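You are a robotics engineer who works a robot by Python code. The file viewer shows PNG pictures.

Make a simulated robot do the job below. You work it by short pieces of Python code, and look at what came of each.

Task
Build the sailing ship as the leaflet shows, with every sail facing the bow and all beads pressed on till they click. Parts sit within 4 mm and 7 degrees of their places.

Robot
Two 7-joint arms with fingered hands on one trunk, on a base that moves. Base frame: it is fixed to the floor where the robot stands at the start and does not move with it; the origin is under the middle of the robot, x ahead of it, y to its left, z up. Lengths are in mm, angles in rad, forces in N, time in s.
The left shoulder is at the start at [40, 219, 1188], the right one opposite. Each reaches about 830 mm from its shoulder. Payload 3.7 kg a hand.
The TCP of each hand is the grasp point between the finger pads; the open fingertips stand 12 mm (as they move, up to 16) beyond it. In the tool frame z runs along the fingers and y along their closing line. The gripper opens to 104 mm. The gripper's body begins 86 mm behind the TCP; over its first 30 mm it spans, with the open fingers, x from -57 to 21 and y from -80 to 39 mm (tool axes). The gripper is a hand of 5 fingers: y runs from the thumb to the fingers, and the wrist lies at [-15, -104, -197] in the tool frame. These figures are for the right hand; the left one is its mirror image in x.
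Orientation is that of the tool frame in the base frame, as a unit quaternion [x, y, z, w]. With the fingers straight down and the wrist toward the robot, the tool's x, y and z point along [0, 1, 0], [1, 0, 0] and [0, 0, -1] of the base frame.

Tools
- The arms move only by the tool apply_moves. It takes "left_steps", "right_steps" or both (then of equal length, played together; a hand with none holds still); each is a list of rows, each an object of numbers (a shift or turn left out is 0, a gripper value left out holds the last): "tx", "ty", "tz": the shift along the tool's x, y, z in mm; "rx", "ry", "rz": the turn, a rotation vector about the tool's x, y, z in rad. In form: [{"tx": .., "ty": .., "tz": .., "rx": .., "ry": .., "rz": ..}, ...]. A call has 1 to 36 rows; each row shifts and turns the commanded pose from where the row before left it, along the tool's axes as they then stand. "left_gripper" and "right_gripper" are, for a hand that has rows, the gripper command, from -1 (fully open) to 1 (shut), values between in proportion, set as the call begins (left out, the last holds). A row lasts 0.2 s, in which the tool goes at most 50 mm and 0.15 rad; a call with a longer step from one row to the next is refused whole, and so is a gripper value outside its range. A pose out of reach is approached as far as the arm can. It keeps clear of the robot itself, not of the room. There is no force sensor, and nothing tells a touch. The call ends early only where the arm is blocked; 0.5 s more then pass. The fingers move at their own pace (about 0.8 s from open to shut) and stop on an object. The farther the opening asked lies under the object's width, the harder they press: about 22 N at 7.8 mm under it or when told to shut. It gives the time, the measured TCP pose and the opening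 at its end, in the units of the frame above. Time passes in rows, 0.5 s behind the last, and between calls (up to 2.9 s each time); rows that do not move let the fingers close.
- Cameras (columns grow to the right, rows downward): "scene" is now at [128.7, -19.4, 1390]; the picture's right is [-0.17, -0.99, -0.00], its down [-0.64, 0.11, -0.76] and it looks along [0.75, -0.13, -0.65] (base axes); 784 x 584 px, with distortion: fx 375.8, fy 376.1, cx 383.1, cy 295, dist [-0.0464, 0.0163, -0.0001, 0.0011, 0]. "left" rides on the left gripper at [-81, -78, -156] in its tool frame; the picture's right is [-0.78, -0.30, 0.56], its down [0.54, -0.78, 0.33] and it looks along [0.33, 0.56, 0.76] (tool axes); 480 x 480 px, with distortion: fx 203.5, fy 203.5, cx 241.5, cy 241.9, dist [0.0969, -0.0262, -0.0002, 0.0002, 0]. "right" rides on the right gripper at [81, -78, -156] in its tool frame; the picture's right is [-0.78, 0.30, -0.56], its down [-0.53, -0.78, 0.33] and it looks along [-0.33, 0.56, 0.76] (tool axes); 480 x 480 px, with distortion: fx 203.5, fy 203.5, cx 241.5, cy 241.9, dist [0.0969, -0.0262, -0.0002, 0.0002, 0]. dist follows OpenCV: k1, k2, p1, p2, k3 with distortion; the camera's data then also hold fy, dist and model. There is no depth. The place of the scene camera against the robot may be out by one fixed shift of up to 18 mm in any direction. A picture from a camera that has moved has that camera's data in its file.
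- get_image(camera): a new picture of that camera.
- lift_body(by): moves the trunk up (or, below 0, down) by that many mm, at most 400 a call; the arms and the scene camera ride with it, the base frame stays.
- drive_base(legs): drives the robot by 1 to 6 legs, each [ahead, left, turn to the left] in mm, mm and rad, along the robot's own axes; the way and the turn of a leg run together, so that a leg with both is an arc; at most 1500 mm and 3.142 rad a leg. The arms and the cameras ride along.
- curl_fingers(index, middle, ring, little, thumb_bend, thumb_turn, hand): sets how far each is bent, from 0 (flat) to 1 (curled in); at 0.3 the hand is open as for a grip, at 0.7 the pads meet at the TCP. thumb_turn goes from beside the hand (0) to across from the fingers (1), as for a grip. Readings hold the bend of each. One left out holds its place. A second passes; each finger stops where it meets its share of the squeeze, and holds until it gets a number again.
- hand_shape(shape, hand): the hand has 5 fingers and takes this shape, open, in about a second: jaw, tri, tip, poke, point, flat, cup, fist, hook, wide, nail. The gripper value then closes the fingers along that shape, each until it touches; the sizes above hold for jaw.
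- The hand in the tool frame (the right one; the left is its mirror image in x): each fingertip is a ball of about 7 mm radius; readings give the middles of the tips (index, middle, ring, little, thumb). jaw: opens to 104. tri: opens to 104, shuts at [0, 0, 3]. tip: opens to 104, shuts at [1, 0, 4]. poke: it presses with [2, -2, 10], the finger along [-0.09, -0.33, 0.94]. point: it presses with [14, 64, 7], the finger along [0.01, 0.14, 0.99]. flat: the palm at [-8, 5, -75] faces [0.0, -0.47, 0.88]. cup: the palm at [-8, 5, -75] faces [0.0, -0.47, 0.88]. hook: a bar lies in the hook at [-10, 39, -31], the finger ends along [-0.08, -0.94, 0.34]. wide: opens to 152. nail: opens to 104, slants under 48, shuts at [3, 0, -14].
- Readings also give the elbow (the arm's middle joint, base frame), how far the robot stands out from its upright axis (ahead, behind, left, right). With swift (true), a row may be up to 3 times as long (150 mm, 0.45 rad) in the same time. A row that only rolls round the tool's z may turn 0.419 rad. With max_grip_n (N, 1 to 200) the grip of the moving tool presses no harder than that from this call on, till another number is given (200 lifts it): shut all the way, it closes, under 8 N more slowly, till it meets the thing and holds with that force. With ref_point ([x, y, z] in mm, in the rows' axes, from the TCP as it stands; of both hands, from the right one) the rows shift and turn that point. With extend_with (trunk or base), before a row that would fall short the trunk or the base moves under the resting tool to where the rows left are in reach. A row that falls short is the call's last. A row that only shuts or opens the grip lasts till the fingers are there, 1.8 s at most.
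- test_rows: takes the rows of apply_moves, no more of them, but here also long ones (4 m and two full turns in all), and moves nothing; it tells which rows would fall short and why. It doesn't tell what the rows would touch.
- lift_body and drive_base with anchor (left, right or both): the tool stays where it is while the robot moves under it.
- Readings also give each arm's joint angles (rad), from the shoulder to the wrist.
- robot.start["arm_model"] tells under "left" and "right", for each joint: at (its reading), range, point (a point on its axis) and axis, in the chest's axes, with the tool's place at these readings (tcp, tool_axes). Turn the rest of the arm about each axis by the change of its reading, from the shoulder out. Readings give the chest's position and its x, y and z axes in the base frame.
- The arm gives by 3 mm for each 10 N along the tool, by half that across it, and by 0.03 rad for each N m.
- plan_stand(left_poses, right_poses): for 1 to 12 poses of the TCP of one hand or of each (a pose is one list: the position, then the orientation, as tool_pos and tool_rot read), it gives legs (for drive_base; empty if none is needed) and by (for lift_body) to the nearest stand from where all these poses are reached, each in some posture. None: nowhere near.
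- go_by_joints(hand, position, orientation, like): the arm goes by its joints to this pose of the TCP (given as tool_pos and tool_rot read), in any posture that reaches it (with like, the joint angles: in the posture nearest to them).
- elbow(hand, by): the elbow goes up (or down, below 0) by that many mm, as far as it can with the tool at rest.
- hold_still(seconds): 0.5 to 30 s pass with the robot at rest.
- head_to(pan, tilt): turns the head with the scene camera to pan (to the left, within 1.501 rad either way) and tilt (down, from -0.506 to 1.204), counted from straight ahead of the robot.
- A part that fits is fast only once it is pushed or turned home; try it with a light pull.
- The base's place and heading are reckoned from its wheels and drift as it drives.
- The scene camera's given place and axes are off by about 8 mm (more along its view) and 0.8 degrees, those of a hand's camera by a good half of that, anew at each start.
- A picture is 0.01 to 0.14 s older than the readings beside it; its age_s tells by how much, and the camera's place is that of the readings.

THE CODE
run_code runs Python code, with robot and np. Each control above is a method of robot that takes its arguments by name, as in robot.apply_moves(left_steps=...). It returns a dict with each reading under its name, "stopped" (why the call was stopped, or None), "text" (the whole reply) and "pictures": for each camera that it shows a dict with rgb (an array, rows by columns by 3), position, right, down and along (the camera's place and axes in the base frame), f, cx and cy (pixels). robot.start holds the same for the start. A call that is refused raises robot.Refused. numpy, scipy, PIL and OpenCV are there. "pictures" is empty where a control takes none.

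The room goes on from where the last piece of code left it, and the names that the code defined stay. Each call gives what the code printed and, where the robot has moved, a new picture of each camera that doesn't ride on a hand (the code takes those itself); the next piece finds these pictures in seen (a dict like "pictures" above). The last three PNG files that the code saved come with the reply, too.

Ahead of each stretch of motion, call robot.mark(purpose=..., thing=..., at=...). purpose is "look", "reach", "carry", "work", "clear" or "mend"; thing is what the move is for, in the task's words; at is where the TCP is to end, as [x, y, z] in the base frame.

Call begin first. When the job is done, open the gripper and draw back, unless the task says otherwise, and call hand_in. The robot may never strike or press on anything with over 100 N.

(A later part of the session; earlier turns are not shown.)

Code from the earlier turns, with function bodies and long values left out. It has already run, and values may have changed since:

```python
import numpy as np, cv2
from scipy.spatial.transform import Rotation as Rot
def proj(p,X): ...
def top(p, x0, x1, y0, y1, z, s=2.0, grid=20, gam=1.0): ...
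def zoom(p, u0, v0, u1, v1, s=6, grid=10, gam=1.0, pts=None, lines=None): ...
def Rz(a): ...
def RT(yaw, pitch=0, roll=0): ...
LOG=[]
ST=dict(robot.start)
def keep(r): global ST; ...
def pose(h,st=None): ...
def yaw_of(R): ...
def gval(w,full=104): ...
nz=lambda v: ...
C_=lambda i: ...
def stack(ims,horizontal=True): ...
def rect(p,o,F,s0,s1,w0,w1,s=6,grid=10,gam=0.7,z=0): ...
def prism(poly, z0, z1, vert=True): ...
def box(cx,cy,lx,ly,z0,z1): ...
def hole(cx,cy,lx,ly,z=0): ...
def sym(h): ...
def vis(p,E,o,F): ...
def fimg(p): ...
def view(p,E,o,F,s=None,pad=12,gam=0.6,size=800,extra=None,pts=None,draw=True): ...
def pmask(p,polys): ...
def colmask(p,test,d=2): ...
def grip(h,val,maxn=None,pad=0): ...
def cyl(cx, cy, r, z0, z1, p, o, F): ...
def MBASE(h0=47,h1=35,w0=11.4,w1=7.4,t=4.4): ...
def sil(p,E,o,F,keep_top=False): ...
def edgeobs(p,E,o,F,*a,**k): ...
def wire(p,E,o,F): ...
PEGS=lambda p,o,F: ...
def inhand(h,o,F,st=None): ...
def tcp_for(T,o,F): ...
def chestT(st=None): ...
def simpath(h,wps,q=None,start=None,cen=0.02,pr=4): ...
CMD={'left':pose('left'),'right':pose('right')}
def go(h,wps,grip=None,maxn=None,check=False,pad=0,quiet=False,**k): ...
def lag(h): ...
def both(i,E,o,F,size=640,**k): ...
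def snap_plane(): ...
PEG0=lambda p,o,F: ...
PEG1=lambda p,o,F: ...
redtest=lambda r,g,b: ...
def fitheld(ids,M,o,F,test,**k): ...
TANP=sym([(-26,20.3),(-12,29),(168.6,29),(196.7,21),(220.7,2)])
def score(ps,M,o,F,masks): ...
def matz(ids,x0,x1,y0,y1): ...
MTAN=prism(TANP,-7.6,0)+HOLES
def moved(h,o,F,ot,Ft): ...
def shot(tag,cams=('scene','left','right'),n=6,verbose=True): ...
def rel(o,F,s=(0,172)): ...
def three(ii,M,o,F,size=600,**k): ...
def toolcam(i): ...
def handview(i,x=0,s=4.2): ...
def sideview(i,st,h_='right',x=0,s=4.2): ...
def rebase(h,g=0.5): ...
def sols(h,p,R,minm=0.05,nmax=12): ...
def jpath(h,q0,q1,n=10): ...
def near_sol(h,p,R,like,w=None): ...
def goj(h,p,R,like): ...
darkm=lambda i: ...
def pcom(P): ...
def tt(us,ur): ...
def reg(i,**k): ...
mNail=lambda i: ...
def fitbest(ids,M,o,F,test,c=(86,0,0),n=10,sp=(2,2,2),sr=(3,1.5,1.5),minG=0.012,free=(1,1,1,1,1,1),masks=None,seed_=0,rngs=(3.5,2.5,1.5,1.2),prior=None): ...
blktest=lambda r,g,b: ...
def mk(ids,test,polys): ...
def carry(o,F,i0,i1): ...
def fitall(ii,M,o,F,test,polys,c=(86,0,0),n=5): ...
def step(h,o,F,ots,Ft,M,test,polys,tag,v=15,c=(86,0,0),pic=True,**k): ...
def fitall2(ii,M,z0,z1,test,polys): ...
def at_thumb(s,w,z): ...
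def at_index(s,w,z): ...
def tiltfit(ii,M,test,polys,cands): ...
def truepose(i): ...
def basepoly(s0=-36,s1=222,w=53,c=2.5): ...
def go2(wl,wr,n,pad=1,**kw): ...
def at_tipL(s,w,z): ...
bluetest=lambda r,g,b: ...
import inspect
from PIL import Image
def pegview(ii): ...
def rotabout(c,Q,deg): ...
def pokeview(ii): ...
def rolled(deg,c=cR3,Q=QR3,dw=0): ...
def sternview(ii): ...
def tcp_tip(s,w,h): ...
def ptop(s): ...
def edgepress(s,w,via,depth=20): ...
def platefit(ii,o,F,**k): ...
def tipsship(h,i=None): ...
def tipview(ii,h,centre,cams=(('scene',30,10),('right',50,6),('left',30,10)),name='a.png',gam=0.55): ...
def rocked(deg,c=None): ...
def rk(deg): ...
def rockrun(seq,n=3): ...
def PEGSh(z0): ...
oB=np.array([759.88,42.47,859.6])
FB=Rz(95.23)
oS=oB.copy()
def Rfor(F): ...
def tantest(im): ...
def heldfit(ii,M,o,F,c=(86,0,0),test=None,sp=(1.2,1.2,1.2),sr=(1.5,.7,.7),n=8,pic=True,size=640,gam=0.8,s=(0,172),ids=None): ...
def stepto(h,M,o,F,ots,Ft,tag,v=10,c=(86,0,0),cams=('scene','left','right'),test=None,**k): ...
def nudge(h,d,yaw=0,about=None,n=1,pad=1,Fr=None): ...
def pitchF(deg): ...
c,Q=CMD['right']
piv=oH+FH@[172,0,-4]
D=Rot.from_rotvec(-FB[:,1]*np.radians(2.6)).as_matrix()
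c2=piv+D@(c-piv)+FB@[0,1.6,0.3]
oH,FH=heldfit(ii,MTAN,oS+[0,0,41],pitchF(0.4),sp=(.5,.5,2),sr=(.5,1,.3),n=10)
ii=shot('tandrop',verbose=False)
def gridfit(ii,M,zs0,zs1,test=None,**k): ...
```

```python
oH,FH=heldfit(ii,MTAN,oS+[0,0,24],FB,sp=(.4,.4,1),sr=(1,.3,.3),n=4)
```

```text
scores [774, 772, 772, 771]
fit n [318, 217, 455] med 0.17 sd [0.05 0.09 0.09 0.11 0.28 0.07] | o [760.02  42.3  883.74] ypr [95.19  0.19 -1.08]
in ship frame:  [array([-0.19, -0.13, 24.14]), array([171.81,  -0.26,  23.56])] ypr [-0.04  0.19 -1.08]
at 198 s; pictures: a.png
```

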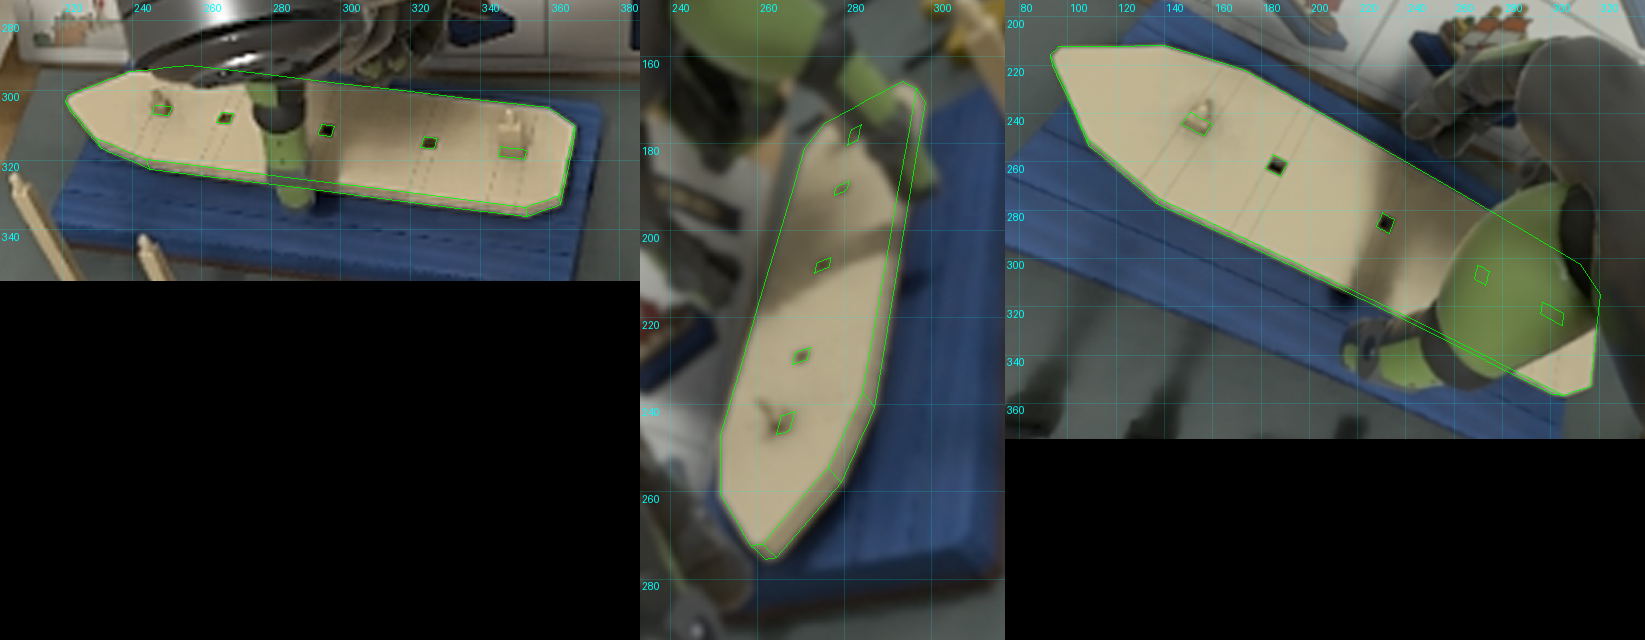

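```python
def vispics(X,maxd=420,marg=25):
    out=[]
    for i in range(len(LOG)):
        try: p=C_(i)
        except Exception: continue
        d=X-p['position']
        if d@p['along']<=0: continue
        uv=np.ravel(proj(p,X)); H,W=p['rgb'].shape[:2]
        cosang=d@p['along']/np.linalg.norm(d)
        if marg<uv[0]<W-marg and marg<uv[1]<H-marg and cosang>0.55 and LOG[i]['cam']!='scene' and np.linalg.norm(d)<maxd: out.append((i,LOG[i]['cam'][0],int(np.linalg.norm(d)),tuple(np.round(uv).astype(int).tolist())))
    return out
print(vispics(np.array([868,-555,844.])))
print(vispics(np.array([578,192,844.]),maxd=300))
stack([top(C_(184),820,920,-610,-510,844.4,s=7,grid=10,gam=0.7),top(C_(181),530,630,140,240,844.4,s=7,grid=10,gam=0.7)]).save('a.png')
```

```text
[(40, 'r', 360, (279, 328)), (42, 'r', 304, (247, 261)), (44, 'r', 253, (281, 248)), (45, 'r', 252, (284, 247)), (47, 'r', 253, (283, 246)), (49, 'r', 260, (276, 251)), (51, 'r', 277, (250, 251)), (53, 'r', 237, (283, 235)), (55, 'r', 247, (275, 239)), (57, 'r', 247, (275, 239))]
[(92, 'l', 258, (366, 191)), (95, 'l', 226, (378, 167)), (98, 'l', 226, (378, 168)), (101, 'l', 227, (379, 168)), (104, 'l', 226, (380, 168)), (107, 'l', 211, (386, 183)), (110, 'l', 206, (383, 180)), (113, 'l', 291, (394, 203)), (116, 'l', 291, (394, 203)), (152, 'l', 286, (426, 220)), (155, 'l', 285, (427, 221)), (158, 'l', 285, (427, 221)), (161, 'l', 286, (424, 223)), (164, 'l', 286, (425, 223)), (167, 'l', 286, (426, 221)), (170, 'l', 285, (427, 220)), (173, 'l', 287, (424, 223)), (176, 'l', 286, (426, 221)), (179, 'l', 286, (428, 221)), (182, 'l', 286, (427, 221)), (185, 'l', 285, (428, 221)), (190, 'l', 286, (427, 220)), (193, 'l', 286, (427, 220)), (196, 'l', 286, (427, 220)), (199, 'l', 286, (427, 220)), (202, 'l', 286, (427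, 220)), (205, 'l', 286, (427, 220)), (208, 'l', 286, (427, 220))]
at 198 s; pictures: a.png
```

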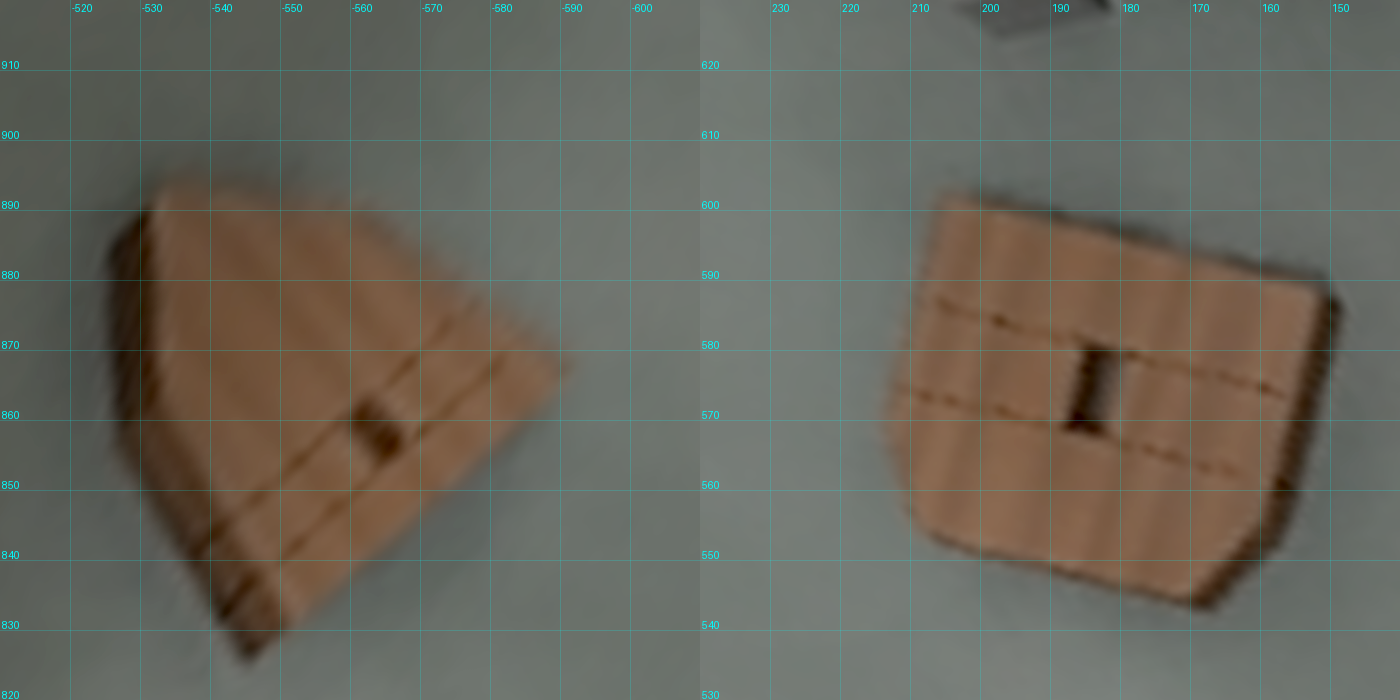

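```python
oF0=np.array([858.5,-564,844.4]); FF0=Rz(44)
oQ0=np.array([574.5,184.5,844.4]); FQ0=Rz(-13)
stack([stack([rect(C_(i),oF0,FF0,-25,60,-40,40,s=7,z=0,gam=0.7) for i in (42,45,53)]),stack([rect(C_(i),oQ0,FQ0,-40,45,-40,40,s=7,z=0,gam=0.7) for i in (110,95,181)])],horizontal=False).save('a.png')
```

```text
at 198 s; pictures: a.png
```

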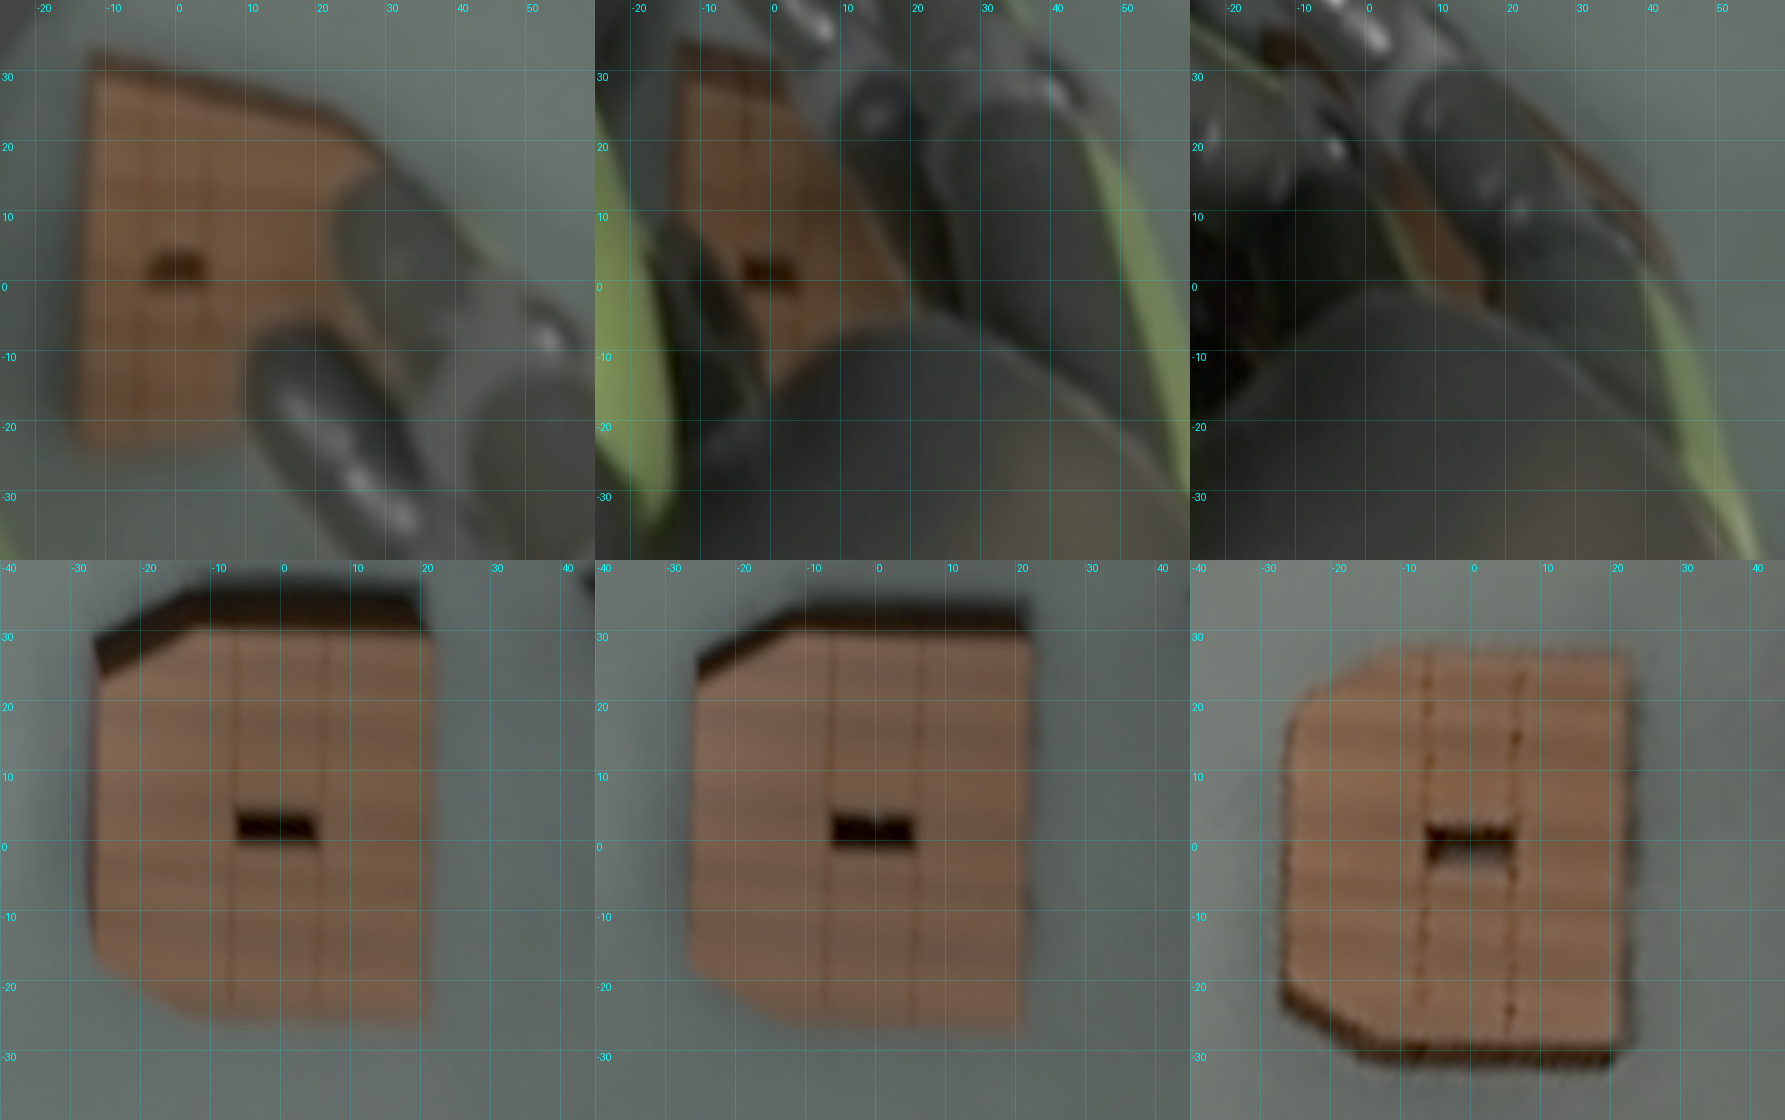

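```python
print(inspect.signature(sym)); print(len(MTAN),len(prism(TANP,-8,0)))
QP=np.array([(-26,-20),(-12,-28),(22,-28),(22,28),(-12,28),(-26,20)],float)
FP=np.array([(-13,-27),(21,-21),(46,-2),(46,2),(21,21),(-13,27)],float)
for th in (8,):
    MQ=prism(QP,-th,0)+hole(0,0,12.4,5.3); MF=prism(FP,-th,0)+hole(0,0,8.4,5.3)
    oQ,FQ=fitbest([181,184,110,95,152],MQ,oQ0,FQ0,None,n=6,c=(0,0,0),free=(1,1,1,0,0,1),sp=(1,1,1),sr=(0,0,1))
    oF,FF=fitbest([184,187,42,45,41],MF,oF0,FF0,None,n=6,c=(0,0,0),free=(1,1,1,0,0,1),sp=(1,1,1),sr=(0,0,1))
stack([stack([view(C_(i),MF,oF,FF,size=600,pad=6,gam=0.7) for i in (184,42,45)]),stack([view(C_(i),MQ,oQ,FQ,size=600,pad=6,gam=0.7) for i in (181,110,152)])],horizontal=False).save('a.png')
```

```text
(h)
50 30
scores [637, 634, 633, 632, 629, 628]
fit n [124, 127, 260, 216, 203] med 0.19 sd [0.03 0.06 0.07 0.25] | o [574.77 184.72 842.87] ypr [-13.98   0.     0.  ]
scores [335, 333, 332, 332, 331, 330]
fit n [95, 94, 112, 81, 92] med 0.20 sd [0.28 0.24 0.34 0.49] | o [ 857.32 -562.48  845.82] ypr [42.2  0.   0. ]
at 198 s; pictures: a.png
```

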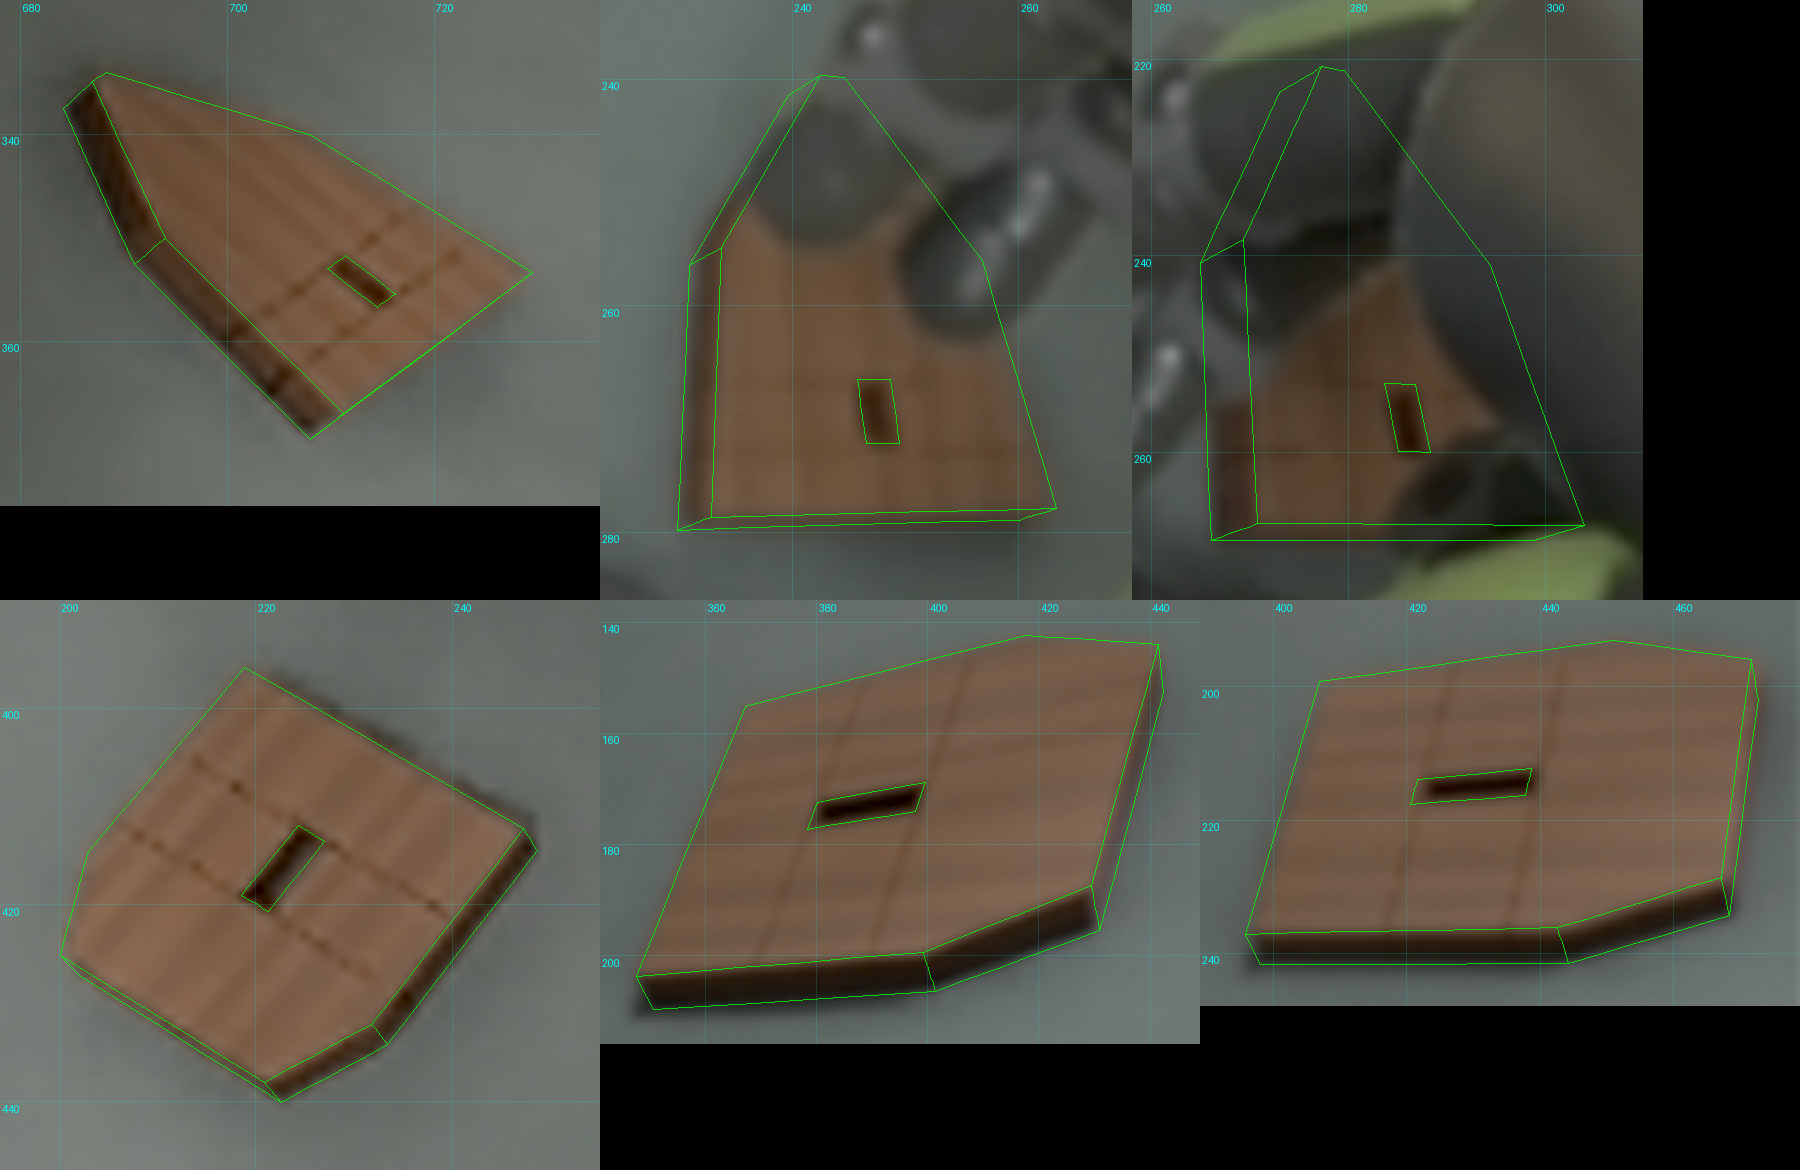

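```python
for i in range(39,82):
    l=LOG[i]
    if l['cam']=='right':
        st=l['st']; p_,R_=pose('right',st); print(i,l.get('tag'),st['time'],st['right_shape'],st['right_width'],np.round(p_,1),'yaw %.0f'%yaw_of(R_),'zax',np.round(R_[:,2],2),st['right_fingertips'][0],st['right_fingertips'][4],st['right_fingertips'][1])
stack([zoom(C_(i),190,200,330,360,s=5,gam=0.6) for i in (55,57)]+[zoom(C_(59),220,110,330,240,s=6,gam=0.6)]).save('a.png')
```

```text
40 wayblack 42.1 tri 58.4 [ 848.3 -412.8  952.1] yaw 0 zax [ 0.  0. -1.] [8.8, 37.2, 4.4] [-0.1, -37.7, 3.3] [-7.8, 37.2, 4.2]
42 preblack 47.4 tri 58.6 [ 788.6 -536.2  924.2] yaw 13 zax [-0.  0. -1.] [8.8, 37.2, 4.4] [-0.1, -37.7, 3.3] [-9.9, 36.5, 4.1]
44 gripblack 51.7 tri 38.7 [ 790.7 -531.1  854.2] yaw 12 zax [-0.  0. -1.] [8.9, 25.9, 3.8] [-0.8, -25.5, 2.2] [-9.1, 27.3, 3.1]
45 reblack 52.9 tri 57.9 [ 788.6 -531.5  850.2] yaw 12 zax [-0.  0. -1.] [9.0, 36.2, 3.9] [-0.3, -38.5, 2.9] [-8.4, 35.2, 3.9]
47 gripblack2 55.6 tri 42.5 [ 787.4 -532.7  849.9] yaw 13 zax [ 0.02  0.01 -1.  ] [9.1, 24.9, 4.0] [0.2, -33.3, 3.3] [-8.7, 24.5, 4.0]
49 liftblack 56.9 tri 43.3 [ 789.1 -531.5  861.6] yaw 13 zax [ 0.02  0.01 -1.  ] [8.8, 29.7, 4.0] [-0.5, -29.7, 3.2] [-9.1, 29.1, 4.3]
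51 nailblack 60.8 nail 55.9 [ 789.9 -548.1  898.1] yaw 13 zax [-0. -0. -1.] [0.3, 34.8, -8.6] [0.0, -35.8, -8.2] [-8.5, -4.6, -46.9]
53 naildown 63.3 nail 55.4 [ 790.1 -548.   837.4] yaw 14 zax [ 0.  0. -1.] [0.3, 34.8, -8.6] [-1.3, -36.0, -8.8] [-8.5, -4.6, -46.9]
55 naillift 66.5 nail 42.6 [ 790.9 -548.2  852. ] yaw 14 zax [ 0.  0. -1.] [0.3, 29.5, -14.1] [0.8, -28.8, -14.4] [-8.4, -2.5, -58.7]
57 nailhold 68.5 nail 42.6 [ 790.8 -548.3  851.9] yaw 14 zax [ 0.  0. -1.] [0.3, 29.5, -14.1] [0.8, -28.8, -14.4] [-8.4, -2.5, -58.7]
60 blackover 74.9 nail 42.6 [750.6 138.3 932. ] yaw 6 zax [-0.09  0.01 -1.  ] [0.3, 29.5, -14.1] [0.8, -28.8, -14.4] [-7.9, -2.7, -58.8]
63 blkpre 76.3 nail 43.8 [748.1 140.4 916.2] yaw 6 zax [-0.1   0.03 -0.99] [0.6, 29.1, -13.9] [1.0, -26.9, -14.9] [-7.9, -2.7, -58.8]
66 blkin0 77.5 nail 43.8 [748.6 139.3 907.5] yaw 5 zax [-0.08  0.03 -1.  ] [0.6, 29.1, -13.9] [1.0, -26.9, -14.9] [-7.9, -2.7, -58.8]
69 blkin1 79.0 nail 43.8 [747.9 140.9 886.2] yaw 5 zax [-0.07  0.02 -1.  ] [0.6, 29.1, -13.9] [1.0, -26.9, -14.9] [-7.9, -2.7, -58.8]
72 blkdown 81.6 nail 60.5 [746.  142.9 872. ] yaw 6 zax [-0.05  0.06 -1.  ] [0.3, 36.5, -4.7] [0.3, -38.0, -6.0] [-8.6, -4.9, -45.7]
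75 blkpress 85.1 nail 59.1 [793.8  79.1 898.7] yaw 6 zax [-0.01  0.   -1.  ] [0.3, 36.5, -4.7] [-1.1, -38.4, -6.5] [-9.3, -4.5, -46.8]
78 blkpress2 87.0 nail 60.5 [724.6  33.6 922.7] yaw 6 zax [ 0. -0. -1.] [0.3, 36.5, -4.7] [-0.2, -37.6, -5.8] [-9.3, -4.5, -46.8]
81 blkpress3 88.7 nail 59.3 [727.   35.6 900.8] yaw 5 zax [ 0.02  0.01 -1.  ] [-0.9, 36.8, -6.4] [-0.2, -37.6, -5.8] [-9.3, -4.5, -46.8]
at 198 s; pictures: none, as the robot has not moved
```

```python
def S_(h,p,R):
    s=sols(h,np.array(p,float),R); print(h,np.round(p),'yaw %.0f'%yaw_of(R),len(s))
    for x in s[:4]: print('    ',[np.round(y,2) for y in x] if isinstance(x,tuple) else np.round(x,2))
S_('left',[573,185,836],RT(-14)); S_('left',[760,40,900],RT(95.2)); S_('left',[573,185,836],RT(-104)); S_('left',[760,40,900],RT(5.2))
S_('right',[573,185,836],RT(-14)); S_('right',[760,40,900],RT(95.2)); S_('right',[865,-556,838],RT(-48)); S_('right',[743,224,900],RT(5.2))
```

```text
[ 0.11 -0.05 -0.07  2.09  0.38 -1.7  -0.61] m 0.31 elbow [262. 100. 875.]
[ 0.14  0.16 -0.22  2.09  0.52 -1.6  -0.4 ] m 0.41 elbow [234. 160. 880.]
[ 0.21  0.37 -0.38  2.09  0.63 -1.47 -0.2 ] m 0.42 elbow [214. 219. 900.]
[ 0.32  0.57 -0.58  2.09  0.71 -1.33 -0.01] m 0.42 elbow [204. 276. 933.]
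[ 0.5   0.73 -0.83  2.09  0.77 -1.17  0.17] m 0.42 elbow [205. 324. 978.]
[ 0.76  0.85 -1.16  2.09  0.8  -1.    0.35] m 0.42 elbow [ 216.  362. 1031.]
[ 1.09  0.9  -1.56  2.09  0.79 -0.83  0.56] m 0.42 elbow [ 236.  386. 1089.]
[ 1.43  0.86 -1.97  2.09  0.73 -0.67  0.81] m 0.42 elbow [ 265.  395. 1148.]
[ 1.69  0.74 -2.3   2.09  0.57 -0.53  1.14] m 0.26 elbow [ 301.  388. 1203.]
[ 0.11 -0.27  0.07  2.09  0.23 -1.77 -0.83] m 0.13 elbow [297.  45. 886.]
[ 0.11 -0.05 -0.07  2.09 -2.76  1.7   2.53] m 0.10 elbow [262. 100. 875.]
[ 0.14  0.16 -0.22  2.09 -2.63  1.6   2.75] m 0.24 elbow [234. 160. 880.]
[ 0.21  0.37 -0.38  2.09 -2.51  1.47  2.94] m 0.06 elbow [214. 219. 900.]
[ 0.76  0.85 -1.16  2.09 -2.34  1.   -2.79] m 0.22 elbow [ 216.  362. 1031.]
[ 1.09  0.9  -1.56  2.09 -2.35  0.83 -2.58] m 0.42 elbow [ 236.  386. 1089.]
[ 1.43  0.86 -1.97  2.09 -2.41  0.67 -2.33] m 0.42 elbow [ 265.  395. 1148.]
[ 1.69  0.74 -2.3   2.09 -2.57  0.53 -2.  ] m 0.26 elbow [ 301.  388. 1203.]
Traceback (most recent call last):
  File "code133", line 4, in <module>
    S_('left',[573,185,836],RT(-14)); S_('left',[760,40,900],RT(95.2)); S_('left',[573,185,836],RT(-104)); S_('left',[760,40,900],RT(5.2))
    ~~^^^^^^^^^^^^^^^^^^^^^^^^^^^^^^
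  File "code133", line 2, in S_
    s=sols(h,np.array(p,float),R); print(h,np.round(p),'yaw %.0f'%yaw_of(R),len(s))
                                                                            ~~~^^^
TypeError: object of type 'NoneType' has no len()
at 198 s; pictures: none, as the robot has not moved
```

```python
def NS(h,p,R,like=None):
    like=np.array(ST[h+'_joint angles']) if like is None else like
    r=near_sol(h,np.array(p,float),R,like); print(h,np.round(p),'yaw %.0f'%yaw_of(R), r if r is None else ([np.round(x,2) for x in r] if isinstance(r,tuple) else np.round(r,2)))
for a in [('left',[760,40,900],RT(95.2)),('left',[573,185,836],RT(-104)),('left',[760,40,900],RT(5.2)),('left',[760,40,900],RT(-84.8)),('right',[573,185,836],RT(-14)),('right',[760,40,900],RT(95.2)),('right',[865,-556,838],RT(-48)),('right',[743,224,900],RT(5.2))]:
    try: NS(*a)
    except Exception as e: print(a[:2],e)
print(robot.plan_stand(left_poses=[[760,40,900]+list(Rot.from_matrix(RT(95.2)).as_quat())])['text'])
```

```text
('left', [760, 40, 900]) attempt to get argmin of an empty sequence
left [573 185 836] yaw -104 [ 0.91  0.51 -1.05  1.48  1.64 -1.65 -1.55]
left [760  40 900] yaw 5 [ 0.76 -0.1  -0.9   1.57  0.24 -1.53  0.52]
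left [760  40 900] yaw -85 [ 1.19 -0.09 -1.1   0.87  1.55 -1.45 -1.23]
right [573 185 836] yaw -14 [ 1.31 -0.27 -1.82  1.34  0.96 -1.85  2.48]
right [760  40 900] yaw 95 [ 1.31  0.85 -1.52  1.78  1.49 -0.83 -0.2 ]
right [ 865 -556  838] yaw -48 [ 1.31  1.84 -1.9   1.73  0.76 -0.95  1.77]
right [743 224 900] yaw 5 [ 1.51 -0.04 -1.79  1.19  0.95 -1.48  1.83]
legs: [[150.0, 0.0, 0.0]]
by: 0.0
at 198 s; pictures: scene
```

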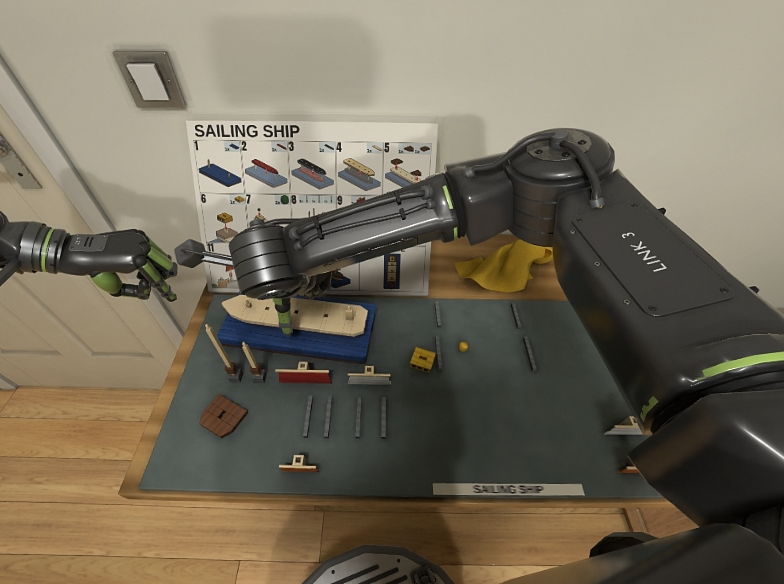

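```python
print(ST['left_elbow'],ST['right_elbow'],pose('left')[0])
def caps(h,p,R,el):
    m=1 if h=='right' else -1
    W=p+R@[-15*m,-104,-197]; palm=p+R@[-17*m,-5,-100]; cam=p+R@[81*m,-78,-156]; camb=p+R@[90*m,-90,-175]
    sh=np.array([443,-285,1188.]) if h=='right' else np.array([203,82,1188.])
    return [(sh,el,60),(el,W,50),(W,palm,42),(palm,p,45),(cam,camb,28),(camb,W,15)]
def segd(a,b,c,d):
    t=np.linspace(0,1,15)[:,None]; A=a+t*(b-a); B=c+t*(d-c); return np.min(np.linalg.norm(A[:,None]-B[None],axis=-1))
def clear2(L,R): return min((round(segd(a,b,c,d)-r-s),i,j) for i,(a,b,r) in enumerate(L) for j,(c,d,s) in enumerate(R))
elR=np.array([600,-40,1130.])
Rq=caps('right',np.array([573,185,880.]),RT(-14),elR); Rq2=caps('right',np.array([590,180,1010.]),RT(-10),elR+[0,0,60])
for pl_,Rl_ in [(pose('left')[0],pose('left')[1]),(np.array([680,400,960.]),RT(-62,23)),(np.array([640,440,980.]),RT(-50,23))]:
    print(clear2(caps('left',pl_,Rl_,np.array(ST['left_elbow'])+[-30,40,0]),Rq),clear2(caps('left',pl_,Rl_,np.array(ST['left_elbow'])+[-30,40,0]),Rq2)); 
    try: NS('left',pl_,Rl_)
    except Exception as e: print(e)
```

```text
[366.2, 327.8, 1070.6] [747.8, -180.3, 1176.9] [696.8 309.4 938.5]
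(49, 1, 4) (92, 3, 3)
left [697. 309. 938.] yaw -62 [ 1.11  0.42 -0.74  0.76  1.88 -1.57 -1.48]
(82, 1, 4) (122, 0, 1)
attempt to get argmin of an empty sequence
(85, 0, 1) (122, 0, 1)
left [640. 440. 980.] yaw -50 [ 1.27  0.56 -0.72  0.46  1.89 -1.68 -1.58]
at 198 s; pictures: none, as the robot has not moved
```

```python
c,Q=CMD['right']
robot.mark(purpose='clear',thing='tan deck',at=[735,105,965])
go('right',[(c+[0,0,35],Q),(np.array([735,105,965.]),RT(5))],v=30,blend=12)
keep(robot.hand_shape(shape='nail',hand='right'))
RgQ=RT(-14); pgQ=oQ+FQ@[-2,0,0]; pgQ[2]=836
wps=[(np.array([610,100,962.]),RT(-8)),(np.array([568,170,935.]),RgQ),(pgQ+[-2,0,60],RgQ),(pgQ+[0,0,26],RgQ)]
robot.mark(purpose='reach',thing='quarterdeck',at=[float(x) for x in pgQ])
go('right',wps,grip=gval(56),v=36,blend=20,check=True)
ii=shot('qhover',verbose=True)
stack([Image.fromarray(np.clip(C_(ii[c])['rgb'],0,255).astype(np.uint8)).resize((900,900),Image.LANCZOS) for c in ('left','right')]).save('a.png')
print(ST['right_fingertips'])
```

```text
right t 198.9 at [733.9 103.6 963.9] yaw 5.0 meas-cmd [-1.1 -1.4 -1.1] deg [-0.08 -0.08  0.03] w 74.5 q [ 1.69  0.32 -1.79  1.82  1.04 -1.64  2.01]
right t 202.2 at [573.4 185.8 861.3] yaw -14.0 meas-cmd [ 0.6  0.6 -0.7] deg [-0.16  0.02  0.03] w 56.1 q [ 1.3  -0.26 -1.73  1.38  0.92 -1.95  2.44]
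reg 210 scene n 160 med 0.07 [-0.1  0.  -0.2  0.5 -0.3  1.2]
reg 211 left n 84 med 0.18 [-0.5  0.7  0.4  0.7  0.2  0.3]
reg 212 right n 51 med 0.16 [ 0.3 -0.5  0.1 -0.8  0.6 -0. ]
[[0.6, 34.5, -8.0], [-8.7, -3.9, -47.2], [-26.1, -6.9, -54.8], [-35.9, -8.4, -61.7], [0.2, -35.6, -8.4]]
at 202 s; pictures: scene, a.png
```

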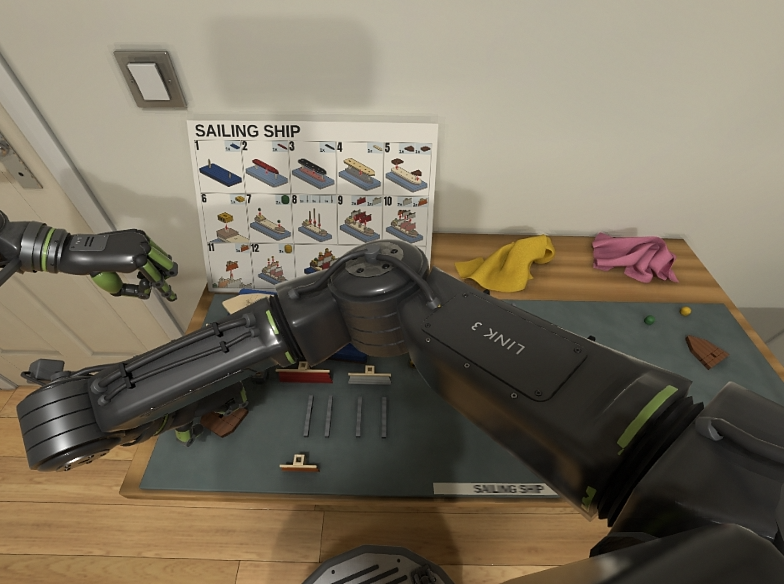

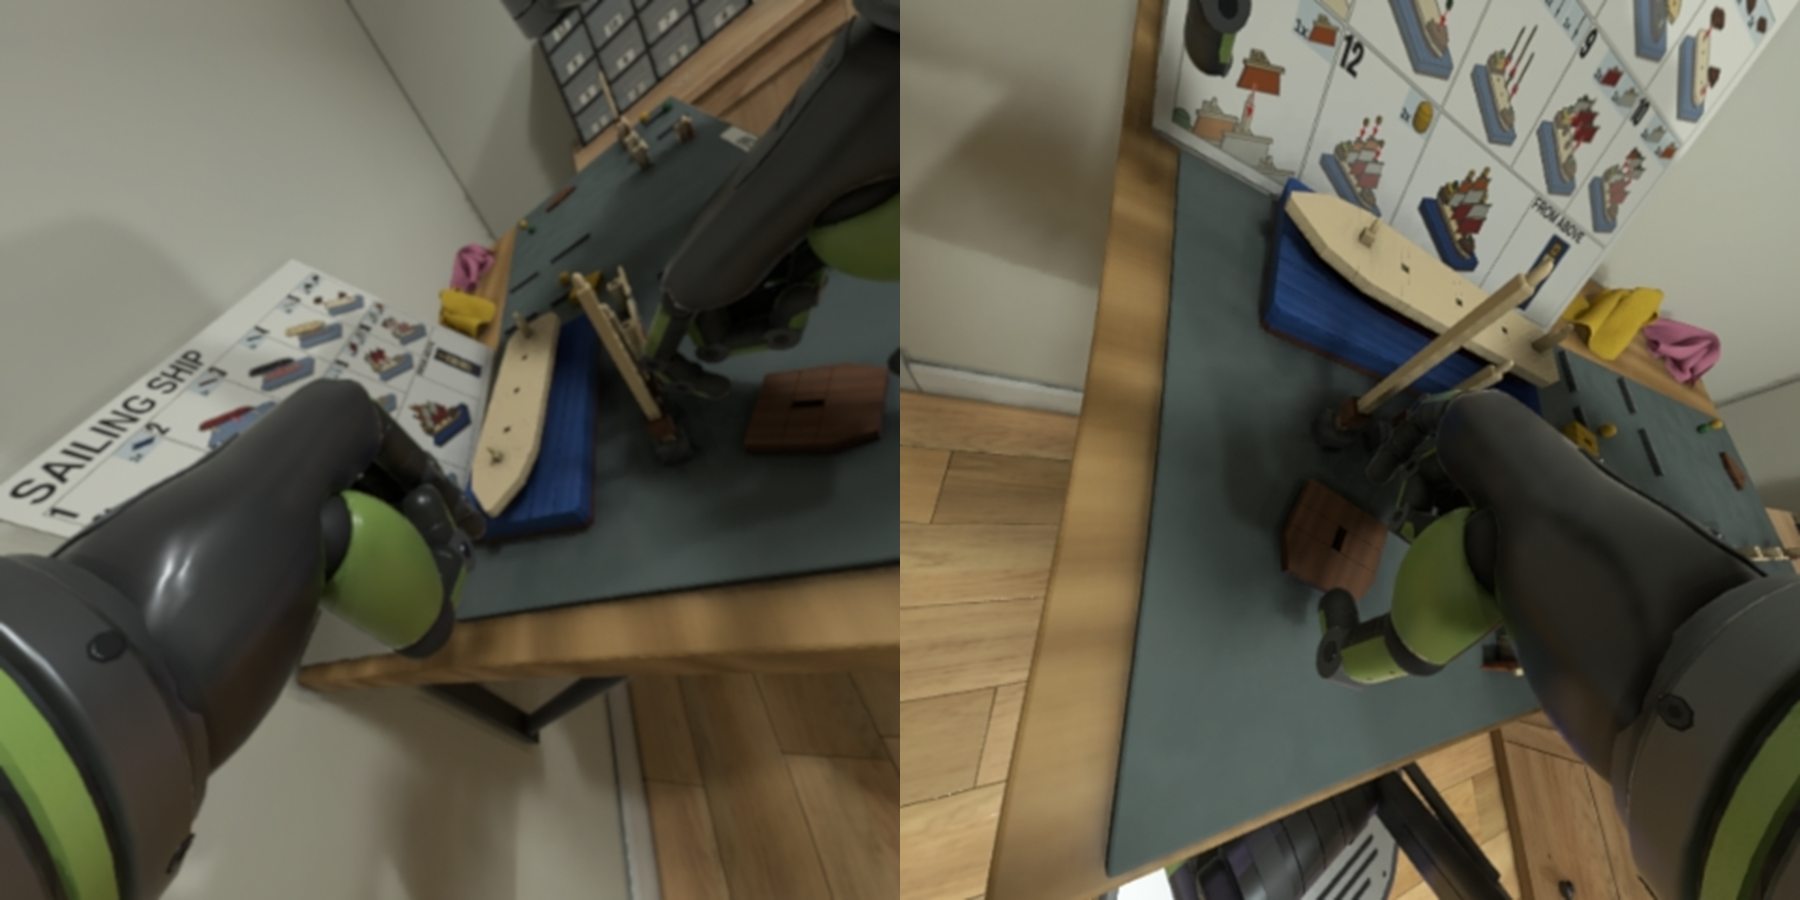

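```python
oQ,FQ=fitbest([212,211,181,110],MQ,oQ,FQ,None,n=4,c=(0,0,0),free=(1,1,1,0,0,1),sp=(.5,.5,.5),sr=(0,0,1))
p_,R_=truepose(212); print(p_-pose('right')[0])
print(np.round([FQ.T@(p_+R_@np.array(t)-oQ) for t in ST['right_fingertips']],1))
pts=[p_+R_@np.array(t) for t in ST['right_fingertips']]
stack([zoom(C_(212),190,215,290,345,s=7,gam=0.6,pts=pts,lines=wire(C_(212),MQ,oQ,FQ)),zoom(C_(211),330,140,480,270,s=7,gam=0.6,pts=pts,lines=wire(C_(211),MQ,oQ,FQ))]).save('a.png')
```

```text
scores [509, 507, 507, 505]
fit n [156, 186, 124, 262] med 0.19 sd [0.03 0.09 0.09 0.25] | o [574.8  184.61 842.83] ypr [-14.28   0.     0.  ]
[ 0.2026852  -0.58481938  0.17677983]
[[ 33.2   1.1  26.6]
 [ -5.2  -8.3  65.9]
 [ -8.1 -25.6  73.5]
 [ -9.5 -35.4  80.5]
 [-36.9   0.3  27. ]]
at 202 s; pictures: a.png
```

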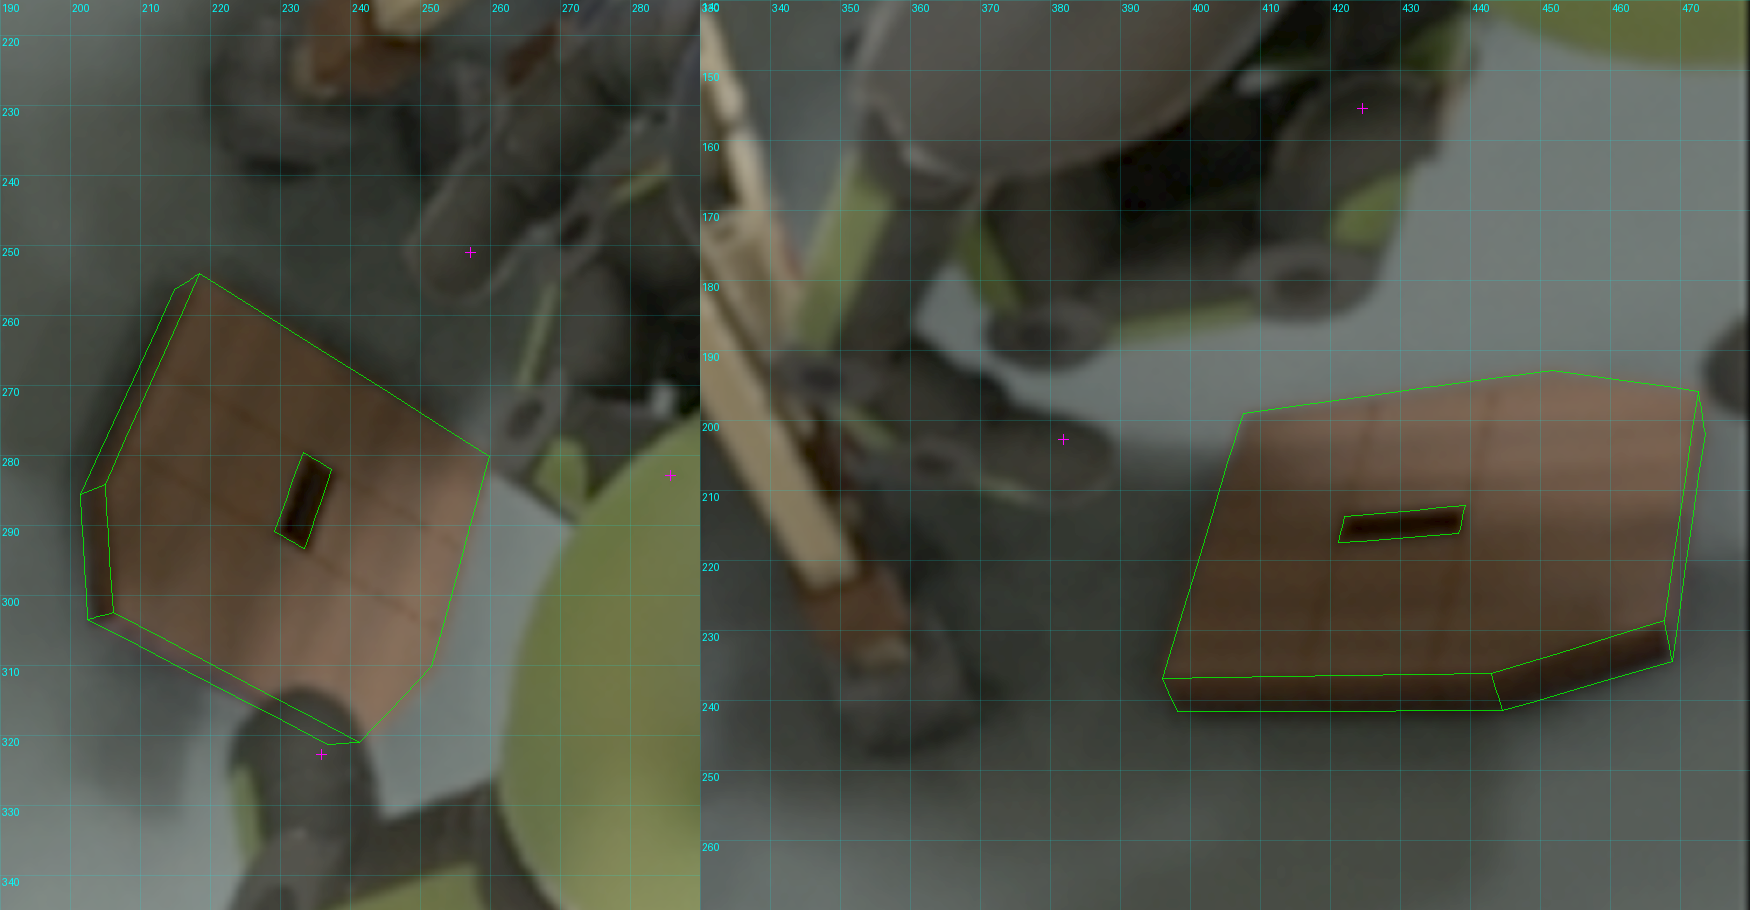

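```python
c,Q=CMD['right']
cg=c+FQ@[0,-0.5,-26.5]
go('right',[(cg,Q)],v=10,blend=1); print(ST['right_fingertips'][0],ST['right_fingertips'][4])
grip('right',1.0,maxn=8)
robot.mark(purpose='carry',thing='quarterdeck',at=[float(x) for x in oB+FB@[-2,0,26]])
go('right',[(cg+[0,0,24],Q)],n=3,v0=1,v1=1,blend=1)
ii=shot('qlift',verbose=False); print(ST['right_fingertips'][0],ST['right_fingertips'][4])
oH,FH=heldfit(ii,MQ,oQ+[0,0,24],FQ,c=(0,0,0),sp=(1,1,2),sr=(5,3,1),n=14,gam=0.6,s=(0,))
p_,R_=truepose(ii['right']); print(np.round([FH.T@(p_+R_@np.array(t)-oH) for t in ST['right_fingertips']],1))
```

```text
right t 203.5 at [571.1 186.4 838.4] yaw -13.9 meas-cmd [-1.6  1.7  2.9] deg [ 0.23 -0.11  0.1 ] w 55.6 q [ 1.22 -0.26 -1.72  1.35  0.83 -1.95  2.42]
[0.6, 34.5, -8.0] [0.2, -35.6, -8.4]
right [571.4 184.3 833.2] yaw -14.0 z-axis [ 0.002  0.001 -1.   ] w 44.0 q [ 1.21 -0.26 -1.73  1.35  0.83 -1.94  2.42] elbow [626.2, -47.5, 1078.1]
t 204.2 stopped None chest [292.8, -119.4, 1186.5]
[[1.7, 30.3, -13.7], [-8.7, -3.9, -47.2], [-26.1, -6.9, -54.8], [-35.9, -8.4, -61.7], [1.1, -30.2, -15.0]]
right t 205.3 at [570.5 185.7 858.9] yaw -13.9 meas-cmd [-2.2  1.  -0.6] deg [ 0.07 -0.09  0.1 ] w 42.1 q [ 1.24 -0.25 -1.68  1.4   0.85 -2.    2.42]
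[1.3, 29.8, -13.3] [0.8, -29.8, -13.7]
scores [297, 296, 296, 295, 295, 294, 294, 294, 293, 293, 292, 292, 153, 145]
fit n [88, 179, 154] med 0.19 sd [0.06 0.1  0.13 0.46 0.61 0.47] | o [574.91 183.67 865.94] ypr [-14.11  -2.6   -2.95]
in ship frame:  [array([157.48, 171.33,   6.34])] ypr [-109.34   -2.6    -2.95]
[[ 25.6   1.2   5.4]
 [ -6.7 -11.4  50. ]
 [ -8.6 -27.1  56.3]
 [ -8.1 -39.7  61.7]
 [-33.9   0.3   8.4]]
at 205 s; pictures: scene, a.png
```

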